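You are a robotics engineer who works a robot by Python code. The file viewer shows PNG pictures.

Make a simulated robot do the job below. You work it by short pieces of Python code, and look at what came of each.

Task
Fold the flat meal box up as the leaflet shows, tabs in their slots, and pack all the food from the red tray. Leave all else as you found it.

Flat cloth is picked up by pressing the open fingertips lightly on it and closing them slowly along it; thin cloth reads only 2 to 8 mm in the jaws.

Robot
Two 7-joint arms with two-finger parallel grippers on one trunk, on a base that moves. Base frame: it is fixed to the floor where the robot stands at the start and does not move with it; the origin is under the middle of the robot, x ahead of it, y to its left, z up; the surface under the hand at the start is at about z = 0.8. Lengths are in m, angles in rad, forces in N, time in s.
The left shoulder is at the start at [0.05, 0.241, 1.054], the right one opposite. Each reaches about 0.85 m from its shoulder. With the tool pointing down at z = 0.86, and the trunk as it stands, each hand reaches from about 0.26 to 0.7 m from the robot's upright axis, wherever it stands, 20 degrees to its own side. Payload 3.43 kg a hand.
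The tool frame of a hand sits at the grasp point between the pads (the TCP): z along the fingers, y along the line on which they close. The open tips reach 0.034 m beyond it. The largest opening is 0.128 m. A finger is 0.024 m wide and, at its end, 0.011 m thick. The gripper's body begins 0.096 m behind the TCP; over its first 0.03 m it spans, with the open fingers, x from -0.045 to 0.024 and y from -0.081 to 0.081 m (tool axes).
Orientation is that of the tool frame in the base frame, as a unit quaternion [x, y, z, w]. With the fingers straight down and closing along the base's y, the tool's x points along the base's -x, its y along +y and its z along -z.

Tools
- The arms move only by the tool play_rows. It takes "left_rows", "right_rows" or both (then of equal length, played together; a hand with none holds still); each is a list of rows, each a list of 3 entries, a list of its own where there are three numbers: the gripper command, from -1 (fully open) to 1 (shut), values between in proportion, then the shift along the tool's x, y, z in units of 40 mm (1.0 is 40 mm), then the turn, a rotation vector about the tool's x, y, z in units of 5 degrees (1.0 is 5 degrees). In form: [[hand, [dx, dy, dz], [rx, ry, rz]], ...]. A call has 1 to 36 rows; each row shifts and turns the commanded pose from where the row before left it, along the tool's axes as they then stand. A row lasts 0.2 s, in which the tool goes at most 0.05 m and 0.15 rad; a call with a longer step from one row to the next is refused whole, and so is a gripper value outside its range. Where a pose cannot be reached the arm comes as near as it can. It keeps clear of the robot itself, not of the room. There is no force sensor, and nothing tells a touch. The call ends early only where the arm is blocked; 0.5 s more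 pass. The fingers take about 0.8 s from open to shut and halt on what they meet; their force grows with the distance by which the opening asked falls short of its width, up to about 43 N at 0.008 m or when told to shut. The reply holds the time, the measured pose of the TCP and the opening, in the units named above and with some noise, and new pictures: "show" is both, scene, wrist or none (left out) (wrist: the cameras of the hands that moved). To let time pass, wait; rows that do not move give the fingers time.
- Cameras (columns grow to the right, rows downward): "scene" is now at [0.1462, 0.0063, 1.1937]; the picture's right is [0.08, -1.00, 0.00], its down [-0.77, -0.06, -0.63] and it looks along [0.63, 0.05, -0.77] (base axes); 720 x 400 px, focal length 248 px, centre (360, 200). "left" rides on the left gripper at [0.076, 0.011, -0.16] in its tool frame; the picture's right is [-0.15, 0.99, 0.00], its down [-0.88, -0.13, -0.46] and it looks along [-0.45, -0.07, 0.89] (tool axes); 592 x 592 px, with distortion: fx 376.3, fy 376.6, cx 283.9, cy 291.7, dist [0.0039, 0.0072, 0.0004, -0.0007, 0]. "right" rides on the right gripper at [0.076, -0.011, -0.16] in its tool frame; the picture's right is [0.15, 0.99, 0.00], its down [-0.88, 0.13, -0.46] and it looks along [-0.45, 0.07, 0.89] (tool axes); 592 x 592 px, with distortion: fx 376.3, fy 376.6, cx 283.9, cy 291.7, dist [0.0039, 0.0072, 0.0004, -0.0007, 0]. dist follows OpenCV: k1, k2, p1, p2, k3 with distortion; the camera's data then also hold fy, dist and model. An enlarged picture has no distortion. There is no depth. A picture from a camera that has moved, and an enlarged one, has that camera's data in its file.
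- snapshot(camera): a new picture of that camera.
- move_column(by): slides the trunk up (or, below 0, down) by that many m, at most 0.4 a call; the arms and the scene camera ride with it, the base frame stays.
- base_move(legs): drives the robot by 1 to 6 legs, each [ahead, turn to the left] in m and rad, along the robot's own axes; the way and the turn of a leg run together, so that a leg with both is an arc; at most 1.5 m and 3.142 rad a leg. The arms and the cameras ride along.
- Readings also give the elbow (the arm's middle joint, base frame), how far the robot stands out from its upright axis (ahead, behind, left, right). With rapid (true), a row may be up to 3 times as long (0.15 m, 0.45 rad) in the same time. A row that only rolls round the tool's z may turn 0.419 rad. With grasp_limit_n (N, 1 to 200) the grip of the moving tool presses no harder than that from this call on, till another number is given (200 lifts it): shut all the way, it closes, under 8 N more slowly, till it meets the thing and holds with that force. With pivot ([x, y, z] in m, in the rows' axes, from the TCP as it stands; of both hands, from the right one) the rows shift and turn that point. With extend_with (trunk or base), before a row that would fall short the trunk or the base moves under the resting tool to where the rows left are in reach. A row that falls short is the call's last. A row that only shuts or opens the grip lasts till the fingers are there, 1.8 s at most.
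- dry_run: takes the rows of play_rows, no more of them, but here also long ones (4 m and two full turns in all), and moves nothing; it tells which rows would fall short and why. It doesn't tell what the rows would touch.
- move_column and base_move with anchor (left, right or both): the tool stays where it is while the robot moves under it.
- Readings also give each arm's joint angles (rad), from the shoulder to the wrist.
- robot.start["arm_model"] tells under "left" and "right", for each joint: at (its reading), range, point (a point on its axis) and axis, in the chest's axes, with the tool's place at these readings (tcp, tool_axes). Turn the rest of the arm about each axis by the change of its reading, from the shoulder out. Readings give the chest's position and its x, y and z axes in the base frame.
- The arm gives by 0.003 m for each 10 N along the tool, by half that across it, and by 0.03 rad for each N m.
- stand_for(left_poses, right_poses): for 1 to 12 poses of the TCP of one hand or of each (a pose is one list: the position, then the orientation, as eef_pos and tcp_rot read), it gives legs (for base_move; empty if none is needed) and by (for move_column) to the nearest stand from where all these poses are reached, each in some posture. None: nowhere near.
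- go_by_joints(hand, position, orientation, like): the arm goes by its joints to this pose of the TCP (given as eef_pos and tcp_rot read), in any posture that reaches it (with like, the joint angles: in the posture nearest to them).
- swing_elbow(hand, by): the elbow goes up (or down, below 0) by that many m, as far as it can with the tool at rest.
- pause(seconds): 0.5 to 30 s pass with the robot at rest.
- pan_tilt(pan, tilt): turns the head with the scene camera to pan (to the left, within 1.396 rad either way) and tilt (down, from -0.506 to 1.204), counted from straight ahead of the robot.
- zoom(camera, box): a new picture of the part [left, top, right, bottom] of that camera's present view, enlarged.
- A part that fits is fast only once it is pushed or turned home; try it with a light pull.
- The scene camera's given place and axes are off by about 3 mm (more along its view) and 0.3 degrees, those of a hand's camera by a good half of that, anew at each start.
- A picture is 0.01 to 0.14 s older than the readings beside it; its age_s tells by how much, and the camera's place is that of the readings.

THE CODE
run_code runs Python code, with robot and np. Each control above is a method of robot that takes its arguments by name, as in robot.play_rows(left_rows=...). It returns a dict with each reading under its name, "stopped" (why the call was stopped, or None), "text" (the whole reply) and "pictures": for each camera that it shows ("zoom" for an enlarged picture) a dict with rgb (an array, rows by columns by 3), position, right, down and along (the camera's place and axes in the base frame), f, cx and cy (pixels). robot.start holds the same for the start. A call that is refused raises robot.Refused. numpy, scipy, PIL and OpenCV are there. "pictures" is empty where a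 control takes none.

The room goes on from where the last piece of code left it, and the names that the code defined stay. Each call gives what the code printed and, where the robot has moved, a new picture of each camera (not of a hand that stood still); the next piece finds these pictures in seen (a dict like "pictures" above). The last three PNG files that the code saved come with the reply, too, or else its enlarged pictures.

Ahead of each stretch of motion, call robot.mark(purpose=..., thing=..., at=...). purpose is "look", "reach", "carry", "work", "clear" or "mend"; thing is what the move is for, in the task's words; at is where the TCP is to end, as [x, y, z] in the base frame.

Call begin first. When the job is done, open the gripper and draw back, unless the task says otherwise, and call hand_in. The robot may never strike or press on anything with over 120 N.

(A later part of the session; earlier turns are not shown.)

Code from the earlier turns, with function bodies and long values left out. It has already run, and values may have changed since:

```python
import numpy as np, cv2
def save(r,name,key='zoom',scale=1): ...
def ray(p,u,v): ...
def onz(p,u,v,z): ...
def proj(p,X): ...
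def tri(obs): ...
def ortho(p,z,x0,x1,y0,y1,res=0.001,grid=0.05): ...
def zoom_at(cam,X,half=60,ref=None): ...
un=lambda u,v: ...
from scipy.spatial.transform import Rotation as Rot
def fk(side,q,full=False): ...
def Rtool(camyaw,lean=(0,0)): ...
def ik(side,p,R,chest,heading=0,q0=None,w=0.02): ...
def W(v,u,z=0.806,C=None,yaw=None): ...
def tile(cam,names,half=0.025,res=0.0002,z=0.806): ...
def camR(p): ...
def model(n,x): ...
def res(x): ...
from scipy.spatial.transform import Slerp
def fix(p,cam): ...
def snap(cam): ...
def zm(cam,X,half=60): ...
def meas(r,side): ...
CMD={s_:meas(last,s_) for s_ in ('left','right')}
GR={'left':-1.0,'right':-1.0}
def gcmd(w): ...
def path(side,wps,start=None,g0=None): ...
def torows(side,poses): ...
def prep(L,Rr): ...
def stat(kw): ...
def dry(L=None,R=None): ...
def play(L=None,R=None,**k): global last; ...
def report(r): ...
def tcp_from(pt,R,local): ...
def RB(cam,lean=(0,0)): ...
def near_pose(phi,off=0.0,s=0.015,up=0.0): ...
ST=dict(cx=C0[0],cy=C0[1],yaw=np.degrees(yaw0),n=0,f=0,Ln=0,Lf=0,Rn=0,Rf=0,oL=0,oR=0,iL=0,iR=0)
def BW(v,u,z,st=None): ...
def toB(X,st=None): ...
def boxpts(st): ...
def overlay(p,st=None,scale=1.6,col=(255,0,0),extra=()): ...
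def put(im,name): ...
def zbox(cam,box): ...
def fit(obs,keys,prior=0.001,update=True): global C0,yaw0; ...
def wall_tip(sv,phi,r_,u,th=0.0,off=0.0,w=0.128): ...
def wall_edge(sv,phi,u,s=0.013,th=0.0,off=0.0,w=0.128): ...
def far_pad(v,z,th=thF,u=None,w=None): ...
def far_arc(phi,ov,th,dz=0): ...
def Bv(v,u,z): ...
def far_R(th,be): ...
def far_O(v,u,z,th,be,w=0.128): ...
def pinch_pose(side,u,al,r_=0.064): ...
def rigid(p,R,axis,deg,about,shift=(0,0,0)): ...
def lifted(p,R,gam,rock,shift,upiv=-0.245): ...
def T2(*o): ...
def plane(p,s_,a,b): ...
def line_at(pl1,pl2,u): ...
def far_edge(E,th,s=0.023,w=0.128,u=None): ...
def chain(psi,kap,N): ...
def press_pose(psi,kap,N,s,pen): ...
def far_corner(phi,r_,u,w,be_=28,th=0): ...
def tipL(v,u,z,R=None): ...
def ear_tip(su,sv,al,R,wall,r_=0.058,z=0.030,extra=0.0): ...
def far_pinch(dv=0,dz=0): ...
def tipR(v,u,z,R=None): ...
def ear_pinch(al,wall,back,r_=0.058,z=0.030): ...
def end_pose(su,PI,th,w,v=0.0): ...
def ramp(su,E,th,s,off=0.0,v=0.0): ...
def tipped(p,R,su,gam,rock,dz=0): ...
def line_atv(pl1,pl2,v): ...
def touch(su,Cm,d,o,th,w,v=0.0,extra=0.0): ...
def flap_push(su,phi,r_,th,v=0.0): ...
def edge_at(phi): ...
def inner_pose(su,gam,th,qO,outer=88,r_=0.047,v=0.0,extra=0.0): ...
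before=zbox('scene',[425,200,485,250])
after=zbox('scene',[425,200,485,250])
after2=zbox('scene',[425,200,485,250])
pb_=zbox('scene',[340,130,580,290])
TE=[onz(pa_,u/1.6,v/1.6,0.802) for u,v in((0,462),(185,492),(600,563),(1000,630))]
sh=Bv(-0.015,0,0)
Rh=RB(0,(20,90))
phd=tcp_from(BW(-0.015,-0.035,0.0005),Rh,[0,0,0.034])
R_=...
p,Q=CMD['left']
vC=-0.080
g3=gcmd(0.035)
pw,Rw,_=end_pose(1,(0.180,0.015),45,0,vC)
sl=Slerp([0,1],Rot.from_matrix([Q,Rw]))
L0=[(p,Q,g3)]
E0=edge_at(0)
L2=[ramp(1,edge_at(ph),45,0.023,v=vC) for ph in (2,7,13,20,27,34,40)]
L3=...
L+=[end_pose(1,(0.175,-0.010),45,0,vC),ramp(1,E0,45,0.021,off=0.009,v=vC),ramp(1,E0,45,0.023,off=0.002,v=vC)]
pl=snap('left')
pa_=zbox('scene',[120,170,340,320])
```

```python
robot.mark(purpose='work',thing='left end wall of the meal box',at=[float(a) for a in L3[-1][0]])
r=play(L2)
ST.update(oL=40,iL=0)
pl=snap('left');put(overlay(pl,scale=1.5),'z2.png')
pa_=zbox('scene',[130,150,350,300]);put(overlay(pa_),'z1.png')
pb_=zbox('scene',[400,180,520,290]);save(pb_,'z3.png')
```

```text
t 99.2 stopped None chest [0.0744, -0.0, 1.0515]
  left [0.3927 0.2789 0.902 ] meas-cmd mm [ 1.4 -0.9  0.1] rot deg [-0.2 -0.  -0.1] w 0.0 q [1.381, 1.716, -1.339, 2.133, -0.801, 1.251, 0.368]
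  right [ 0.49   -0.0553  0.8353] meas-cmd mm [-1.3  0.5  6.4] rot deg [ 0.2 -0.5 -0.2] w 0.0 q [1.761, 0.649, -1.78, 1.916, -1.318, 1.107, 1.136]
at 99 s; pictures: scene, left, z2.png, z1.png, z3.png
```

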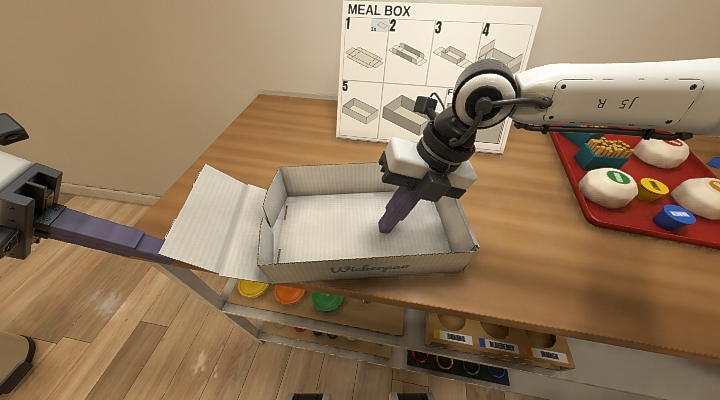

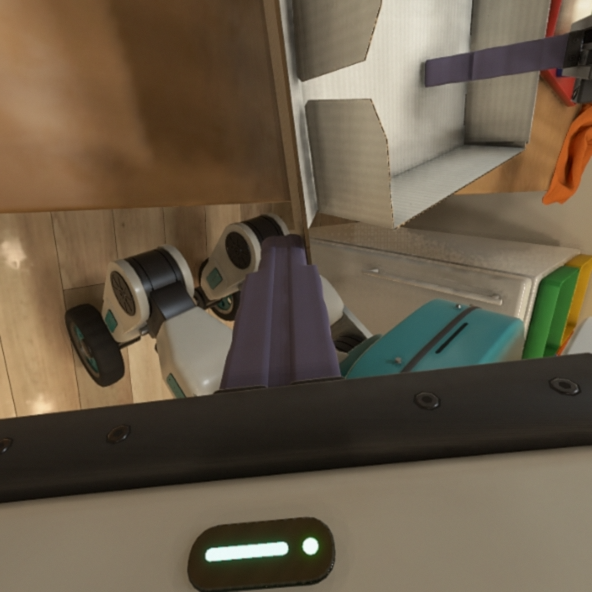

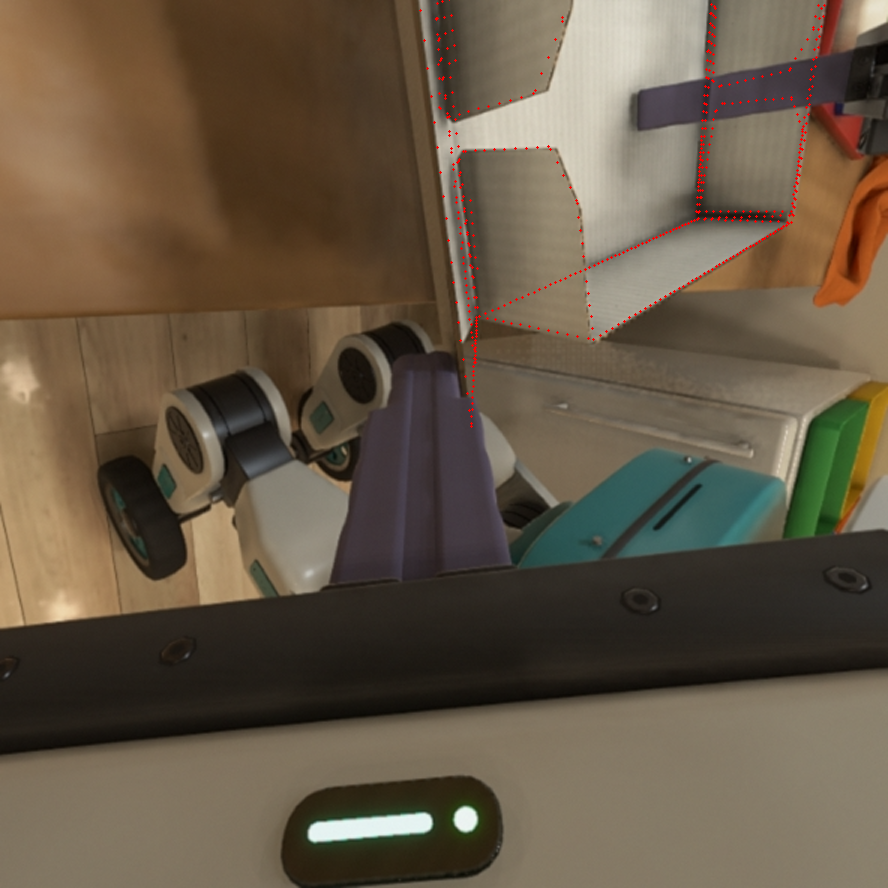

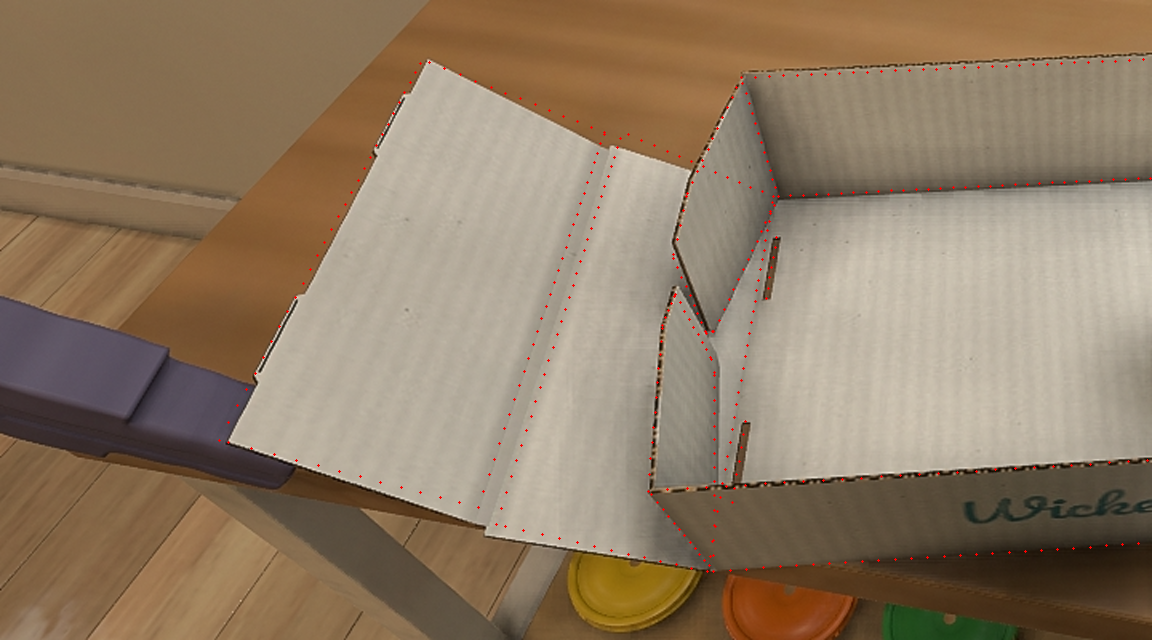

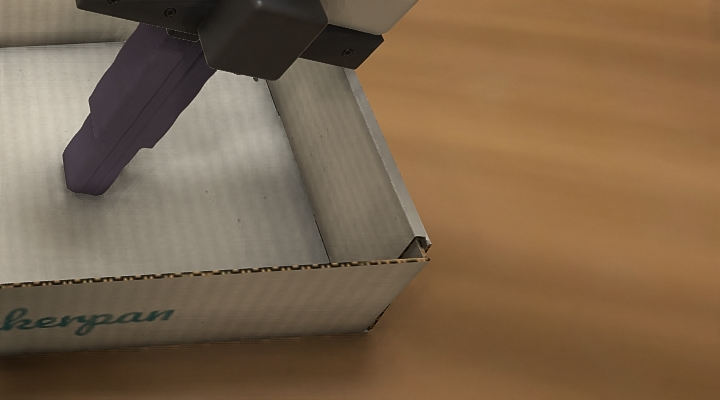

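```python
fit([(pa_,1.6,'inLf',428,60),(pa_,1.6,'inLn',228,442),(pa_,1.6,'outLn',486,535),(pa_,1.6,'outLf',613,146),(pa_,1.6,'wallLn',650,491),(pa_,1.6,'wallLf',745,72),(pa_,1.6,'earBLf',673,243),(pa_,1.6,'earBLn',675,288),(pa_,1.6,'slotLf+',777,238),(pa_,1.6,'slotLf-',767,299),(pa_,1.6,'slotLn+',746,423),
(pl,1.5,'earBLf',548,91),(pl,1.5,'earBLn',556,149),(pl,1.5,'wallLn',594,343)],['cx','cy','yaw','n','f','Ln','Lf','oL','iL'])
p,Q=CMD['left'];print('tip now',toB(p+Q@[0,0,0.034]))
L3=[inner_pose(1,ou+k-90,th,-1,ou,r_,v) for ou,k,th,r_,v in((37,20,45,0.047,-0.076),(44,20,44,0.042,-0.066),(52,20,43,0.038,-0.052),(60,20,42,0.037,-0.038))]
dry(L3)
r=play(L3)
ST.update(oL=60,iL=20)
pl=snap('left');put(overlay(pl,scale=1.5),'z2.png')
pa_=zbox('scene',[130,120,370,300]);put(overlay(pa_),'z1.png')
```

```text
{'cx': 0.4891, 'cy': -0.0075, 'yaw': 3.5474, 'n': 84.918, 'f': 85.1377, 'Ln': 82.93, 'Lf': 79.7025, 'oL': 31.5103, 'iL': 17.7166} res mm [-0.   0.  -0.3 -0.4  0.8  0.8  0.8  0.2 -0.8  1.5 -1.   0.2  1.3  1.1
  0.8  2.2 -0.1 -0.1 -0.2  0.2  0.  -0.6 -1.6 -2.8 -0.8  0.  -0.2 -0.6]
tip now [-0.0798  0.2687  0.0744]
-33 PI [0.0995 0.0815] w 0.0000 O tip z 0.081
-26 PI [0.0857 0.0883] w 0.0000 O tip z 0.088
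-18 PI [0.0703 0.0953] w 0.0000 O tip z 0.095
-10 PI [0.055  0.1028] w 0.0000 O tip z 0.103
left_rows 4 max step 0.022 m 0.017 rad
every row is in reach
t 100.5 stopped None chest [0.0742, 0.0001, 1.0565]
  left [0.4389 0.22   0.9334] meas-cmd mm [ 2.2 -3.4  1.9] rot deg [-0.1  0.1 -0.1] w 0.0 q [1.428, 1.436, -1.244, 2.101, -0.935, 1.253, 0.684]
  right [ 0.49   -0.0552  0.8353] meas-cmd mm [-1.3  0.6  6.4] rot deg [ 0.2 -0.5 -0.2] w 0.0 q [1.752, 0.648, -1.787, 1.916, -1.326, 1.096, 1.136]
at 100 s; pictures: scene, left, z2.png, z1.png
```

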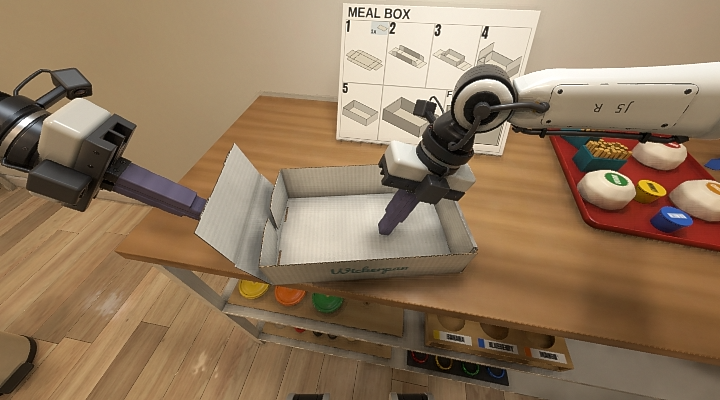

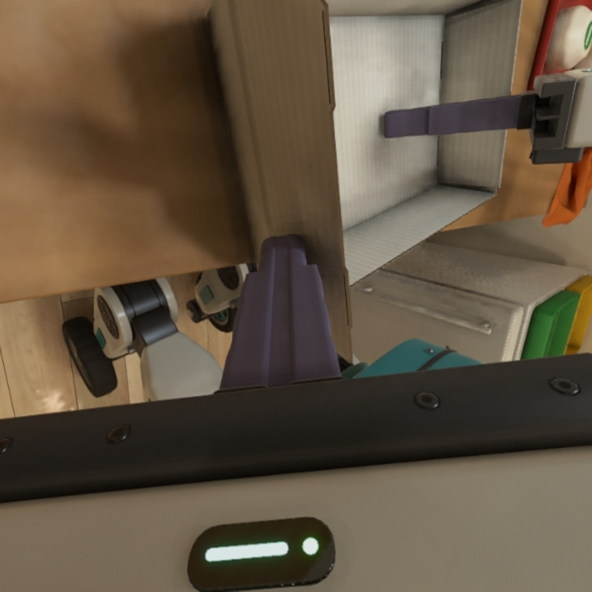

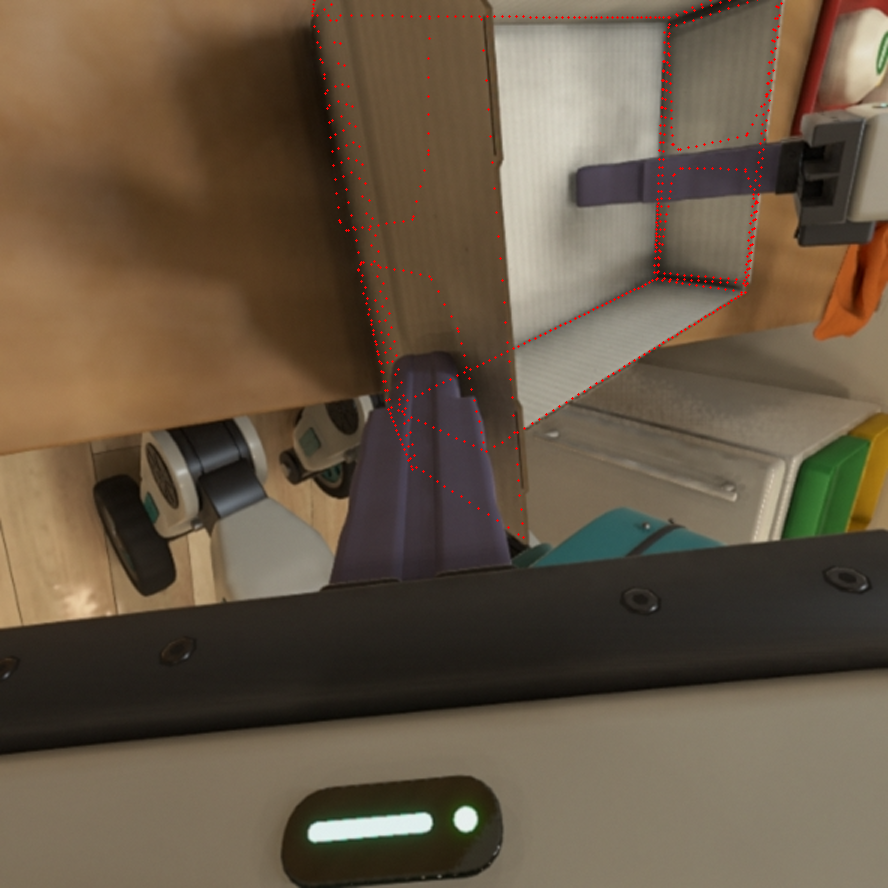

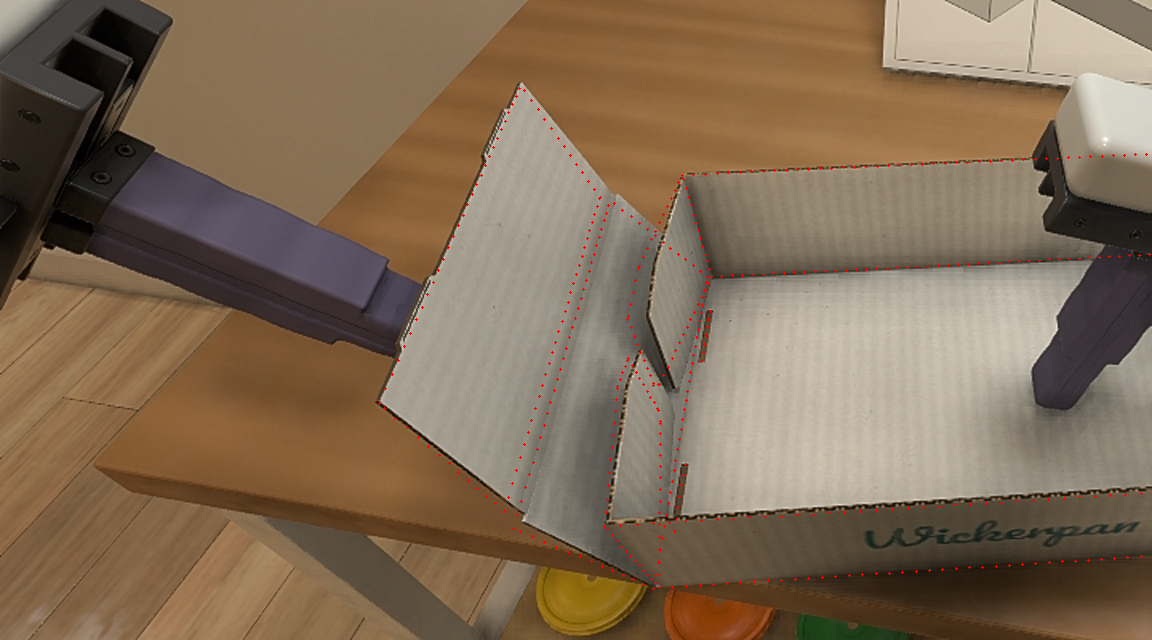

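```python
L3=[inner_pose(1,ou+k-90,th,-1,ou,r_,v) for ou,k,th,r_,v in((68,20,40,0.039,-0.025),(76,20,38,0.042,-0.013),(83,20,36,0.045,-0.004))]
L3+=[inner_pose(1,g_,th,qO,ou) for g_,th,qO,ou in((21,34,.004,87),(31,32,.010,88),(42,30,.013,88),(53,28,.014,88),(64,26,.014,88),(75,24,.014,88),(86,22,.013,88),(96,20,.011,88),(105,18,.008,88),(112,16,.005,88))]
dry(L3)
robot.mark(purpose='work',thing='left inner wall of the meal box',at=[float(a) for a in L3[-1][0]])
r=play(L3)
ST.update(oL=88,iL=112,Ln=89,Lf=89)
pl=snap('left');put(overlay(pl,scale=1.5),'z2.png')
pa_=zbox('scene',[200,140,400,300]);put(overlay(pa_),'z1.png')
```

```text
-2 PI [0.0391 0.111 ] w 0.0000 O tip z 0.111
6 PI [0.0222 0.1179] w 0.0000 O tip z 0.118
13 PI [0.0064 0.1222] w 0.0000 O tip z 0.122
21 PI [-0.0066  0.1232] w 0.0128 O tip z 0.116
31 PI [-0.0165  0.12  ] w 0.0312 O tip z 0.103
42 PI [-0.025   0.1147] w 0.0439 O tip z 0.093
53 PI [-0.0323  0.1078] w 0.0524 O tip z 0.083
64 PI [-0.0381  0.0997] w 0.0579 O tip z 0.074
75 PI [-0.0418  0.0919] w 0.0611 O tip z 0.067
86 PI [-0.0441  0.0836] w 0.0616 O tip z 0.061
96 PI [-0.0449  0.0758] w 0.0595 O tip z 0.055
105 PI [-0.0446  0.0687] w 0.0553 O tip z 0.052
112 PI [-0.0436  0.0632] w 0.0506 O tip z 0.049
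left_rows 13 max step 0.023 m 0.035 rad
every row is in reach
t 103.5 stopped None chest [0.0741, -0.0001, 1.0565]
  left [0.4806 0.1372 0.8926] meas-cmd mm [ 0.6 -1.1  0.2] rot deg [-0.1 -0.1 -0.1] w 0.0505 q [1.588, 0.867, -1.381, 2.016, -1.377, 1.482, 1.223]
  right [ 0.49   -0.0552  0.8353] meas-cmd mm [-1.3  0.6  6.4] rot deg [ 0.3 -0.4 -0.1] w 0.0 q [1.752, 0.648, -1.787, 1.916, -1.328, 1.096, 1.136]
at 104 s; pictures: scene, left, z2.png, z1.png
```

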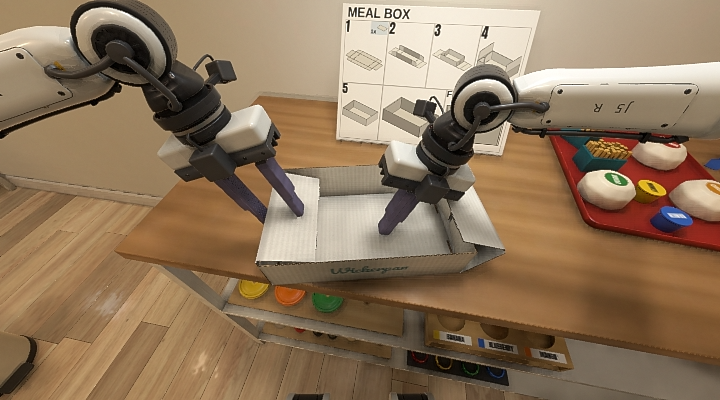

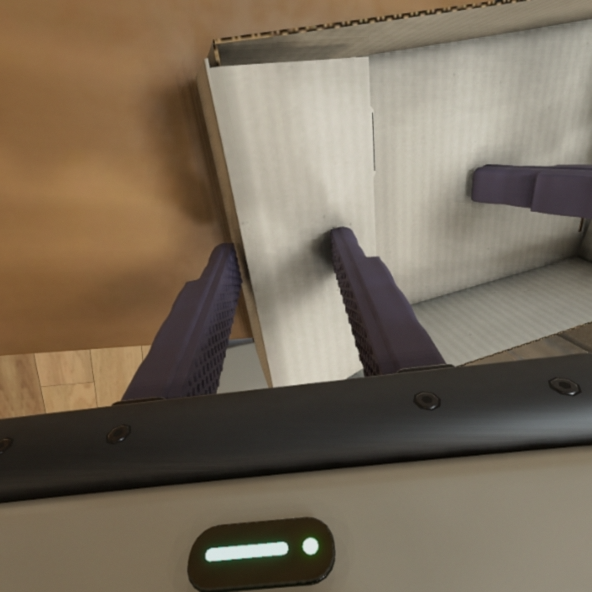

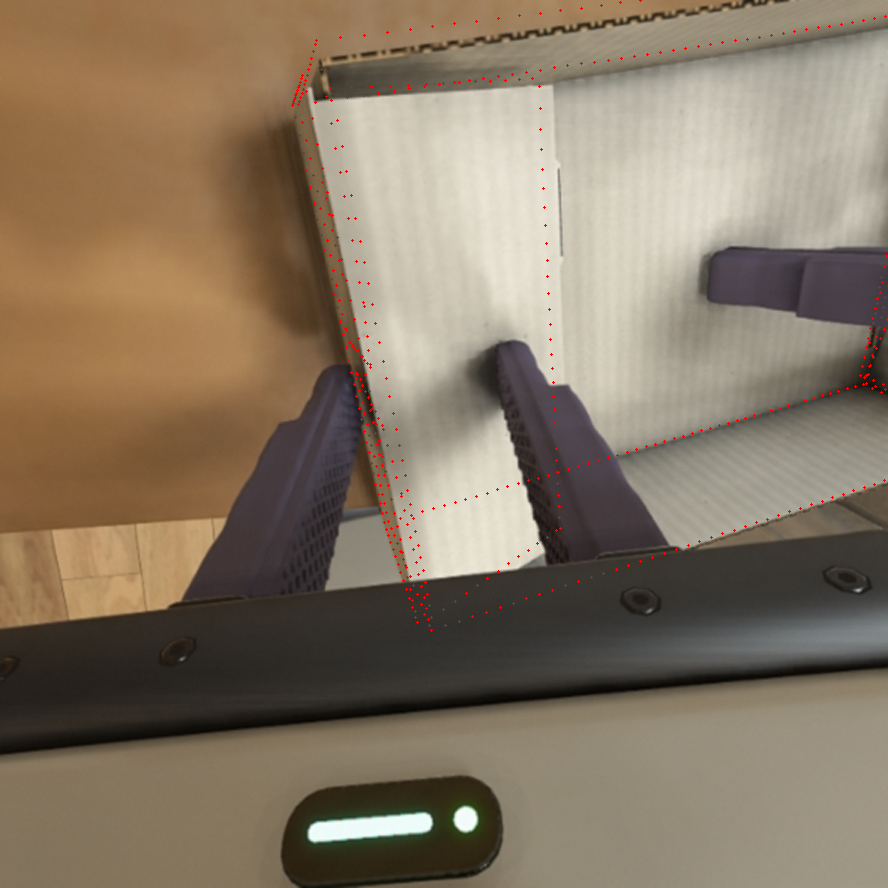

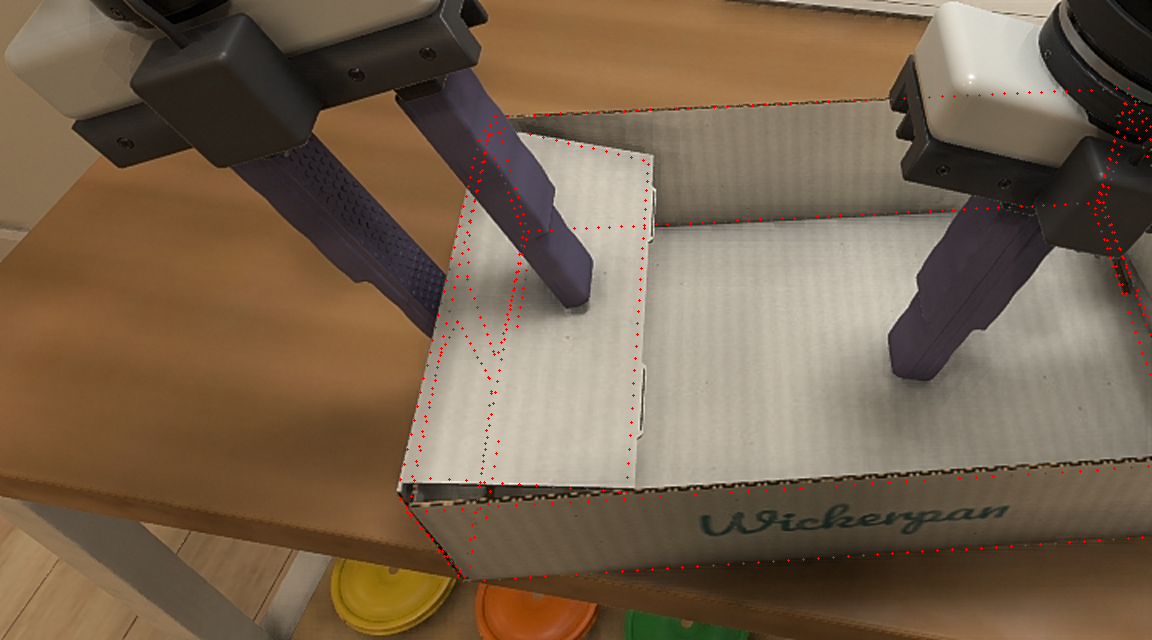

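```python
pb_=zbox('scene',[400,170,540,300]);save(pb_,'z1.png',scale=1.6)
pr=snap('right');save(pr,'z2.png',scale=1.5)
put(np.vstack([before['rgb'],after['rgb'],after2['rgb']]),'z3.png')
```

```text
at 104 s; pictures: z1.png, z2.png, z3.png
```

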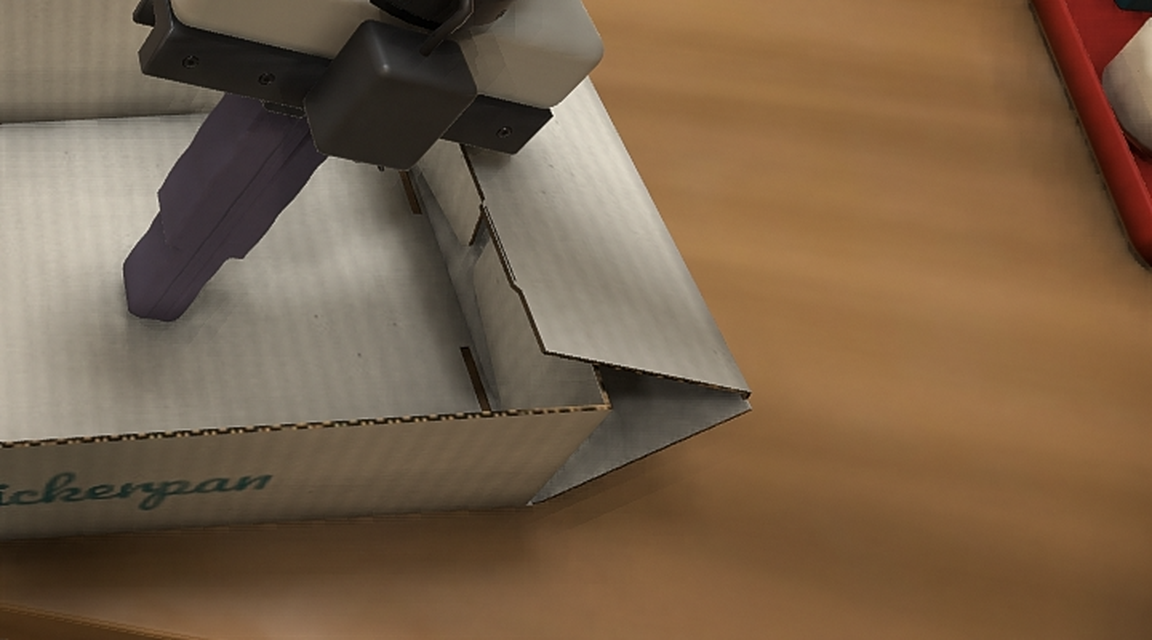

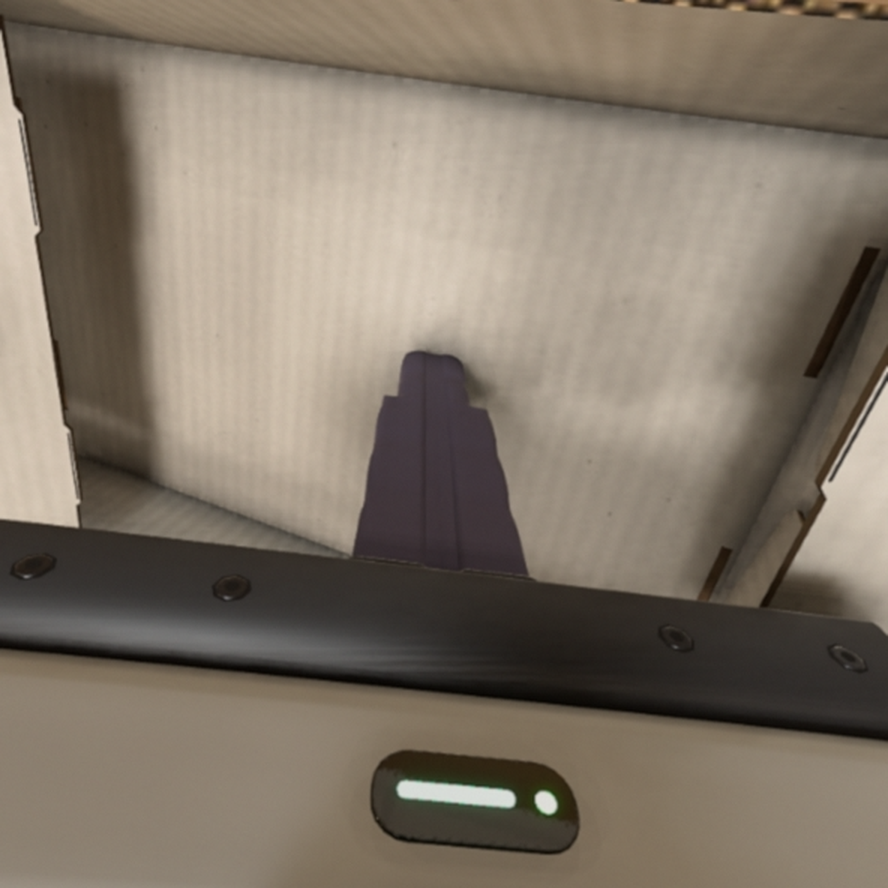

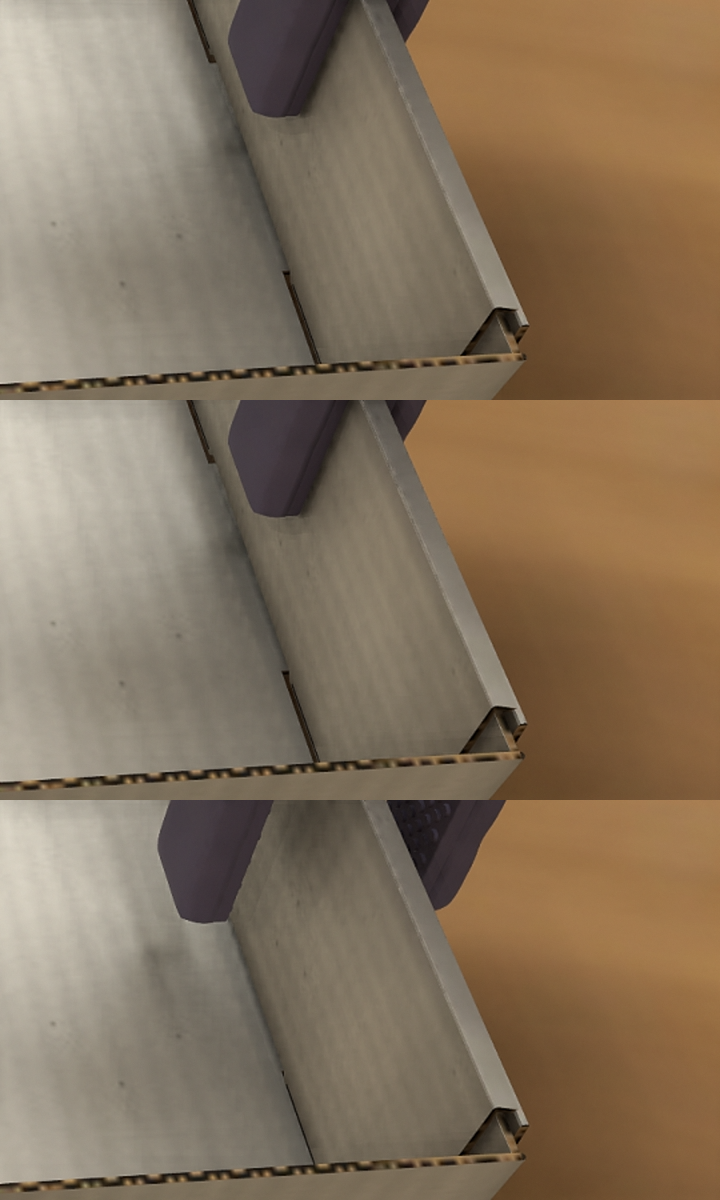

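```python
fit([(pa_,1.6,'wallLn',411,504),(pa_,1.6,'baseLn',463,579),(pa_,1.6,('wallLn','wallRn'),1100,462),(pa_,1.6,('baseLn','baseRn'),1100,541),(pa_,1.6,('wallLf','wallRf'),800,103),(pa_,1.6,('baseLf','baseRf'),800,219),(pa_,1.6,'outLn',398,490),
(pb_,1.6,'wallRn',610,407),(pb_,1.6,'baseRn',529,503),(pb_,1.6,'slotRn+',465,347),(pb_,1.6,'slotRf-',418,213),(pb_,1.6,'outRn',751,408),(pb_,1.6,'inRn',545,352),(pl,1.5,'wallLf',322,62),(pl,1.5,('wallLf','wallRf'),700,10)],['cx','cy','yaw','n','f','oR','iR','oL'])
L3=[inner_pose(1,g_,th,qO,ou) for g_,th,qO,ou in((121,13.5,.003,89),(131,11,.002,89.5),(141,8,.0015,90),(150,5.5,.001,90),(158,3.5,.001,90),(165,2,.001,90),(171,1,.001,90),(176,0,.001,90))]
L3+=[end_pose(1,(-0.0045,0.026),0,0.003)]
dry(L3)
robot.mark(purpose='work',thing='left inner wall of the meal box, tabs into their slots',at=[float(a) for a in L3[-1][0]])
r=play(L3);print([k for k in r if k not in robot.start])
ST.update(oL=90,iL=180)
def cornerL(): return zbox('scene',[245,230,305,280])
c1=cornerL();save(c1,'z1.png',scale=1.6)
save(zbox('left',[190,10,370,190]),'z2.png',scale=1.3)
```

```text
{'cx': 0.4896, 'cy': -0.0081, 'yaw': 3.5969, 'n': 86.6224, 'f': 88.4455, 'oR': 48.7369, 'iR': 111.0035, 'oL': 87.8477} res mm [-0.   0.2  3.   0.3  0.1  1.  -2.2  1.3  0.1  1.3 -0.2 -0.1 -0.8  0.9
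 -0.7 -0.5 -0.4  0.1 -0.9  1.8 -0.1 -0.2 -0.  -0.8  0.4]
121 PI [-0.0428  0.0564] w 0.0471 O tip z 0.045
131 PI [-0.0398  0.0492] w 0.0426 O tip z 0.041
141 PI [-0.0357  0.0428] w 0.0376 O tip z 0.038
150 PI [-0.0305  0.0377] w 0.0317 O tip z 0.035
158 PI [-0.0253  0.0338] w 0.0263 O tip z 0.032
165 PI [-0.0203  0.031 ] w 0.0213 O tip z 0.030
171 PI [-0.0157  0.029 ] w 0.0167 O tip z 0.029
176 PI [-0.0117  0.0278] w 0.0127 O tip z 0.028
left_rows 9 max step 0.006 m 0.052 rad
every row is in reach
t 105.8 stopped None chest [0.0727, -0.0, 1.0533]
  left [0.4811 0.1407 0.8698] meas-cmd mm [ 1.1 -3.9  6.3] rot deg [-1.3 -0.3  0.1] w 0.0152 q [1.674, 0.703, -1.525, 1.967, -1.452, 1.621, 1.335]
  right [ 0.49   -0.0551  0.8354] meas-cmd mm [-1.3  0.7  6.5] rot deg [ 0.4 -0.6 -0.1] w 0.0 q [1.756, 0.649, -1.784, 1.916, -1.323, 1.098, 1.136]
["left joints allow a turn about the tool's z of"]
at 106 s; pictures: scene, left, z1.png, z2.png
```

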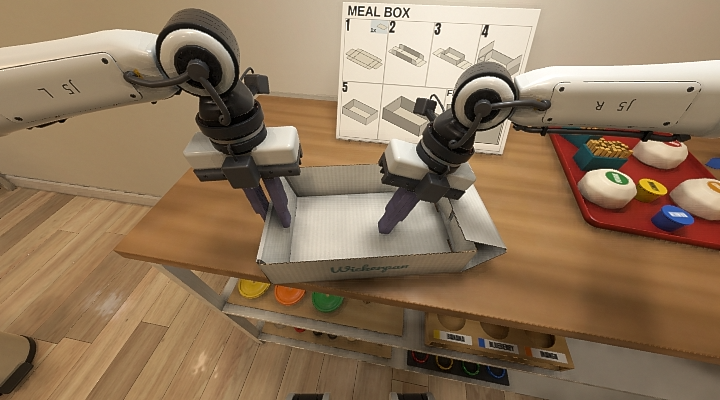

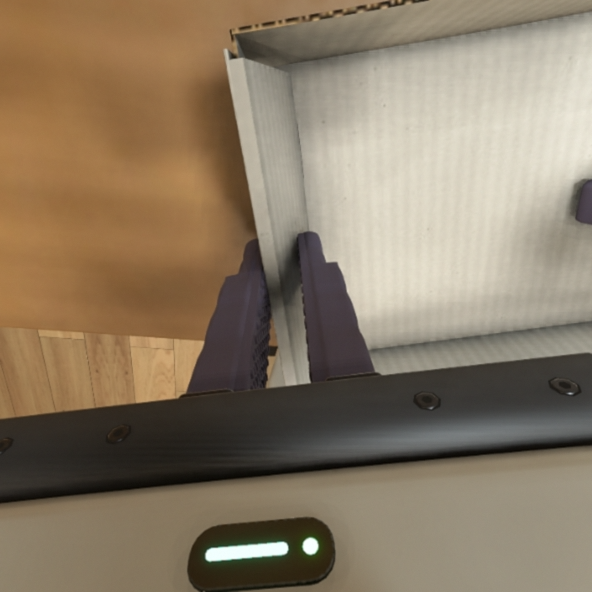

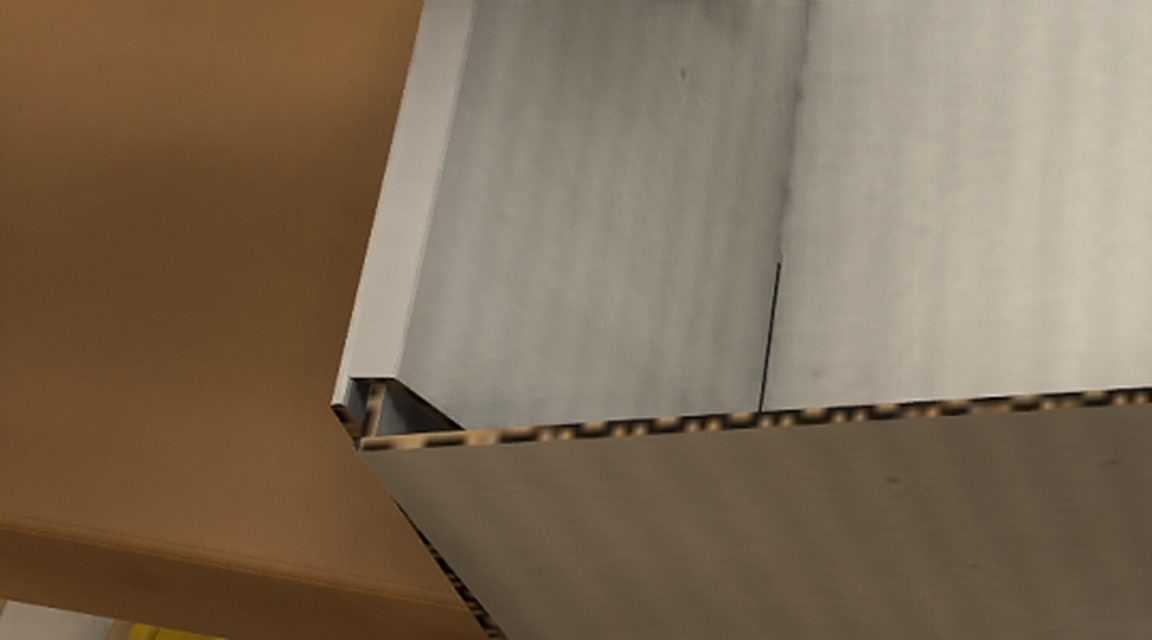

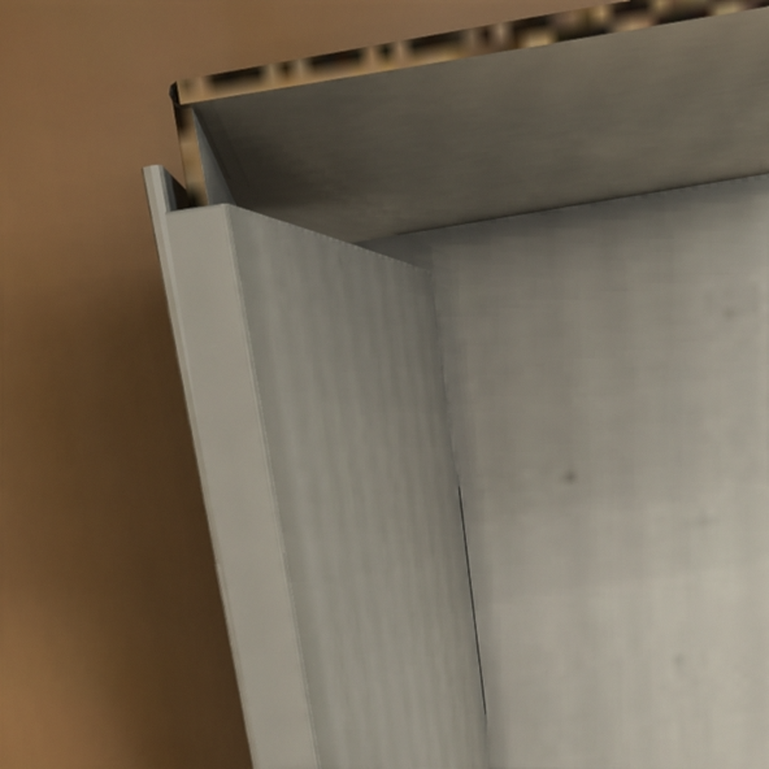

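```python
L3=[end_pose(1,(-0.0045,0.031),0,0.003),end_pose(1,(-0.0045,0.0345),0,0.003),end_pose(1,(-0.0045,0.0345),0,0.003)]
robot.mark(purpose='work',thing='left inner wall of the meal box, tabs into their slots',at=[float(a) for a in L3[-1][0]])
r=play(L3)
c2=cornerL();save(c2,'z1.png',scale=1.6)
save(zbox('left',[190,10,370,190]),'z2.png',scale=1.3)
```

```text
t 106.8 stopped None chest [0.0737, 0.0006, 1.053]
  left [0.4812 0.1456 0.8717] meas-cmd mm [ 1.2  1.  -0.3] rot deg [-0.6 -0.1  0.2] w 0.0064 q [1.681, 0.703, -1.524, 1.963, -1.447, 1.639, 1.333]
  right [ 0.4906 -0.0569  0.835 ] meas-cmd mm [-0.7 -1.1  6.1] rot deg [ 0.4 -0.5  0.1] w 0.0 q [1.756, 0.649, -1.782, 1.916, -1.321, 1.1, 1.134]
at 107 s; pictures: scene, left, z1.png, z2.png
```

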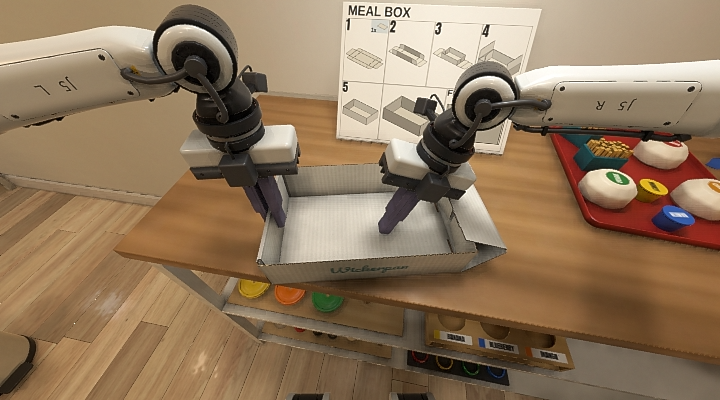

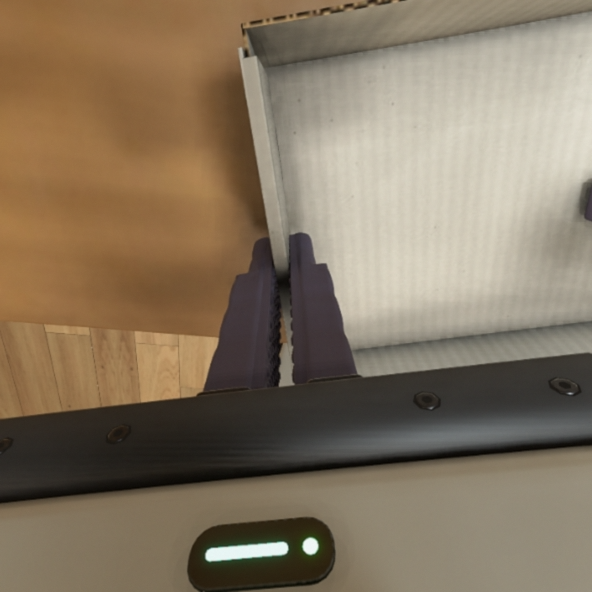

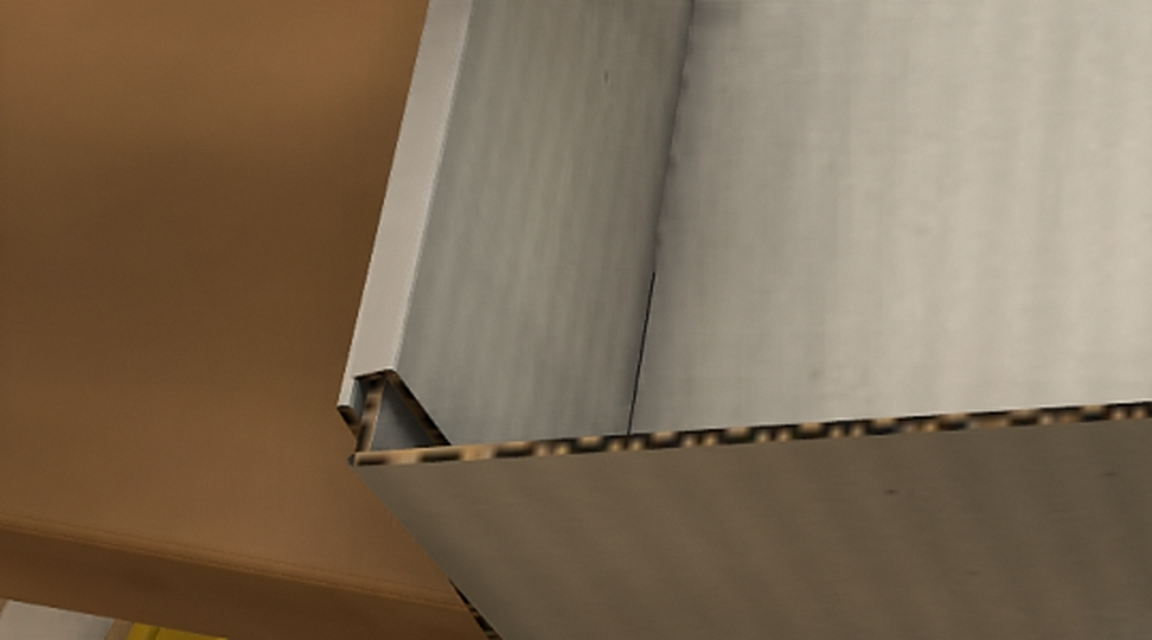

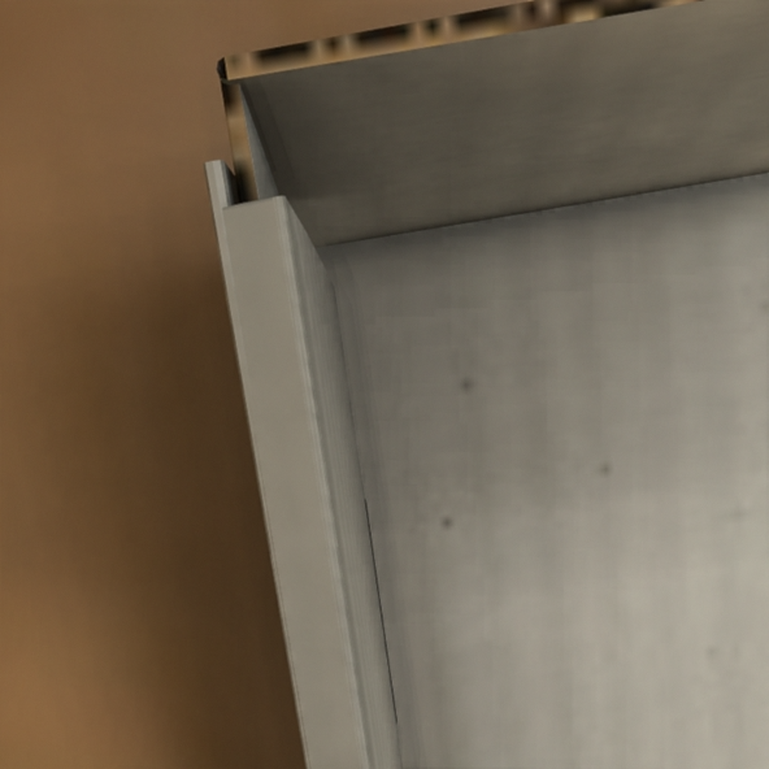

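```python
L3=[end_pose(1,(-0.0025,0.0345),0,0.0),end_pose(1,(-0.0025,0.0345),0,0.0),end_pose(1,(-0.0025,0.031),0,0.0),end_pose(1,(-0.0025,0.028),0,0.0)]
r=play(L3)
c3=cornerL();save(c3,'z1.png',scale=1.6)
save(zbox('left',[190,10,370,190]),'z2.png',scale=1.3)
```

```text
t 112.7 stopped None chest [0.0738, 0.0008, 1.0525]
  left [0.4813 0.1453 0.8717] meas-cmd mm [1.3 0.2 6.2] rot deg [-0.1 -0.1  0.3] w 0.0063 q [1.681, 0.698, -1.525, 1.958, -1.449, 1.644, 1.333]
  right [ 0.4906 -0.057   0.8351] meas-cmd mm [-0.7 -1.2  6.2] rot deg [ 0.4 -0.6 -0.1] w 0.0 q [1.756, 0.649, -1.784, 1.915, -1.323, 1.098, 1.133]
at 113 s; pictures: scene, z1.png, z2.png
```

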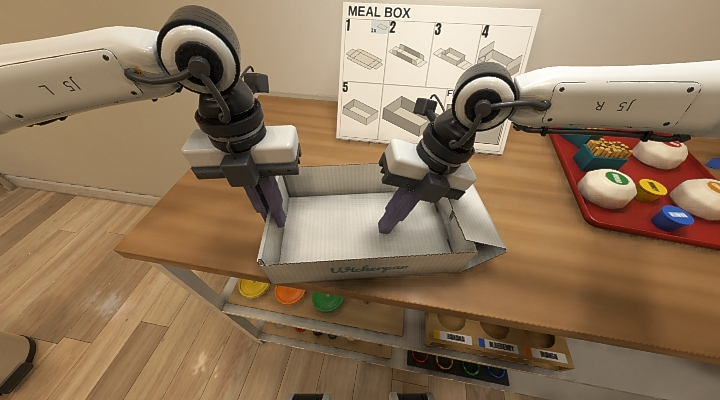

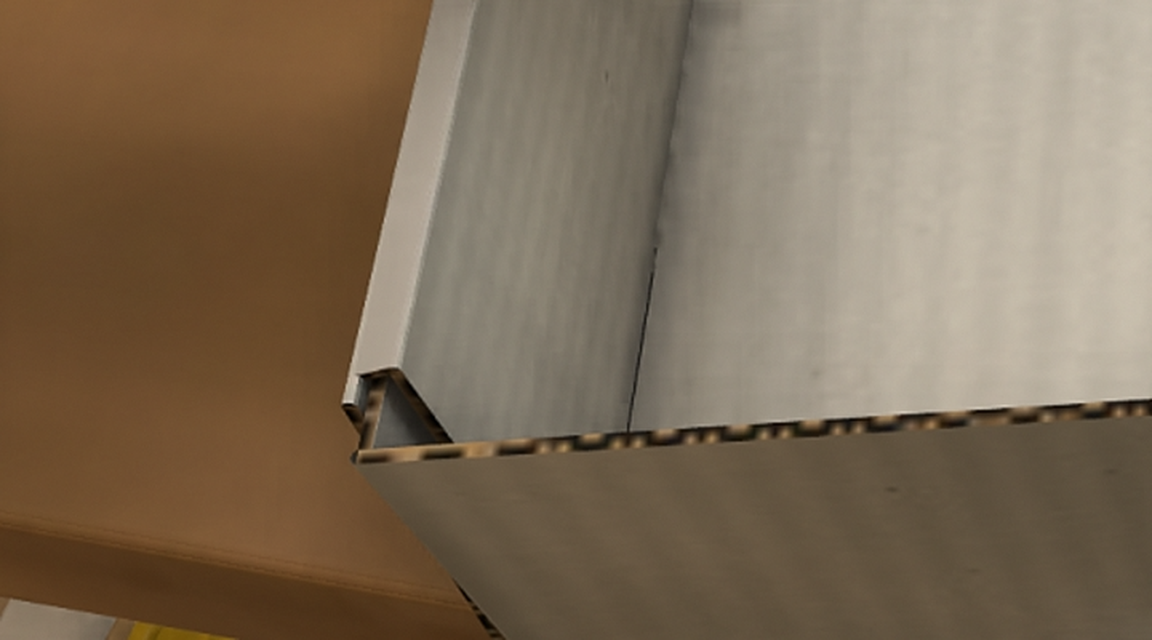

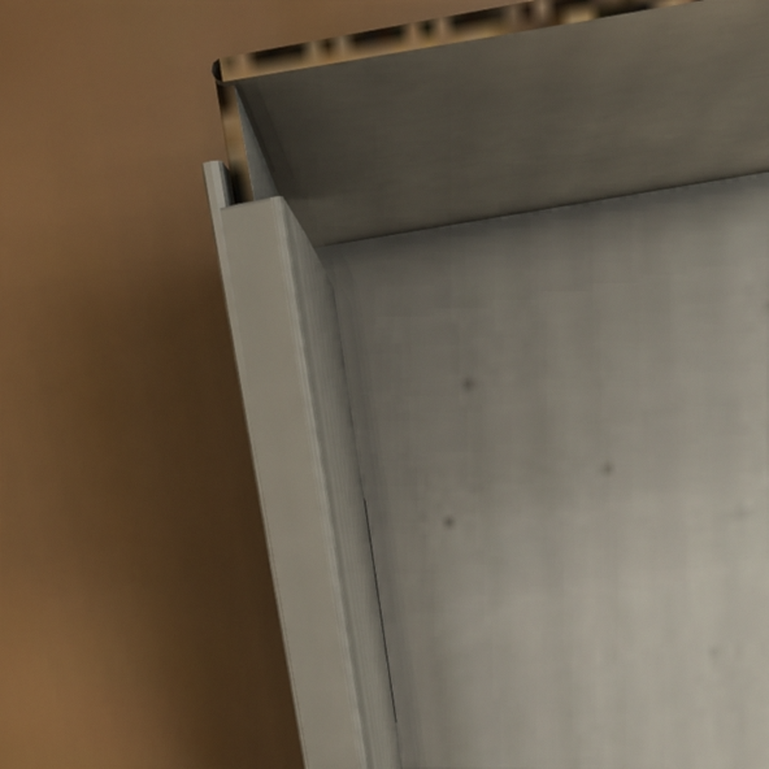

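```python
L3=[end_pose(1,(-0.0025,0.033),0,0.0),end_pose(1,(-0.0012,0.034),-1.8,0.0),end_pose(1,(0.0,0.034),-3.5,0.0),end_pose(1,(0.0,0.032),-3.5,0.0)]
r=play(L3)
c4=cornerL();save(c4,'z1.png',scale=1.6)
save(zbox('left',[190,10,370,190]),'z2.png',scale=1.3)
```

```text
t 113.8 stopped None chest [0.0742, -0.0002, 1.054]
  left [0.4801 0.1458 0.8701] meas-cmd mm [0.1 0.3 0.7] rot deg [-1.5 -0.2  0.2] w 0.0066 q [1.691, 0.67, -1.536, 1.951, -1.452, 1.67, 1.351]
  right [ 0.4907 -0.057   0.835 ] meas-cmd mm [-0.6 -1.2  6.1] rot deg [ 0.4 -0.5 -0.1] w 0.0 q [1.756, 0.649, -1.782, 1.915, -1.321, 1.1, 1.133]
at 114 s; pictures: scene, z1.png, z2.png
```

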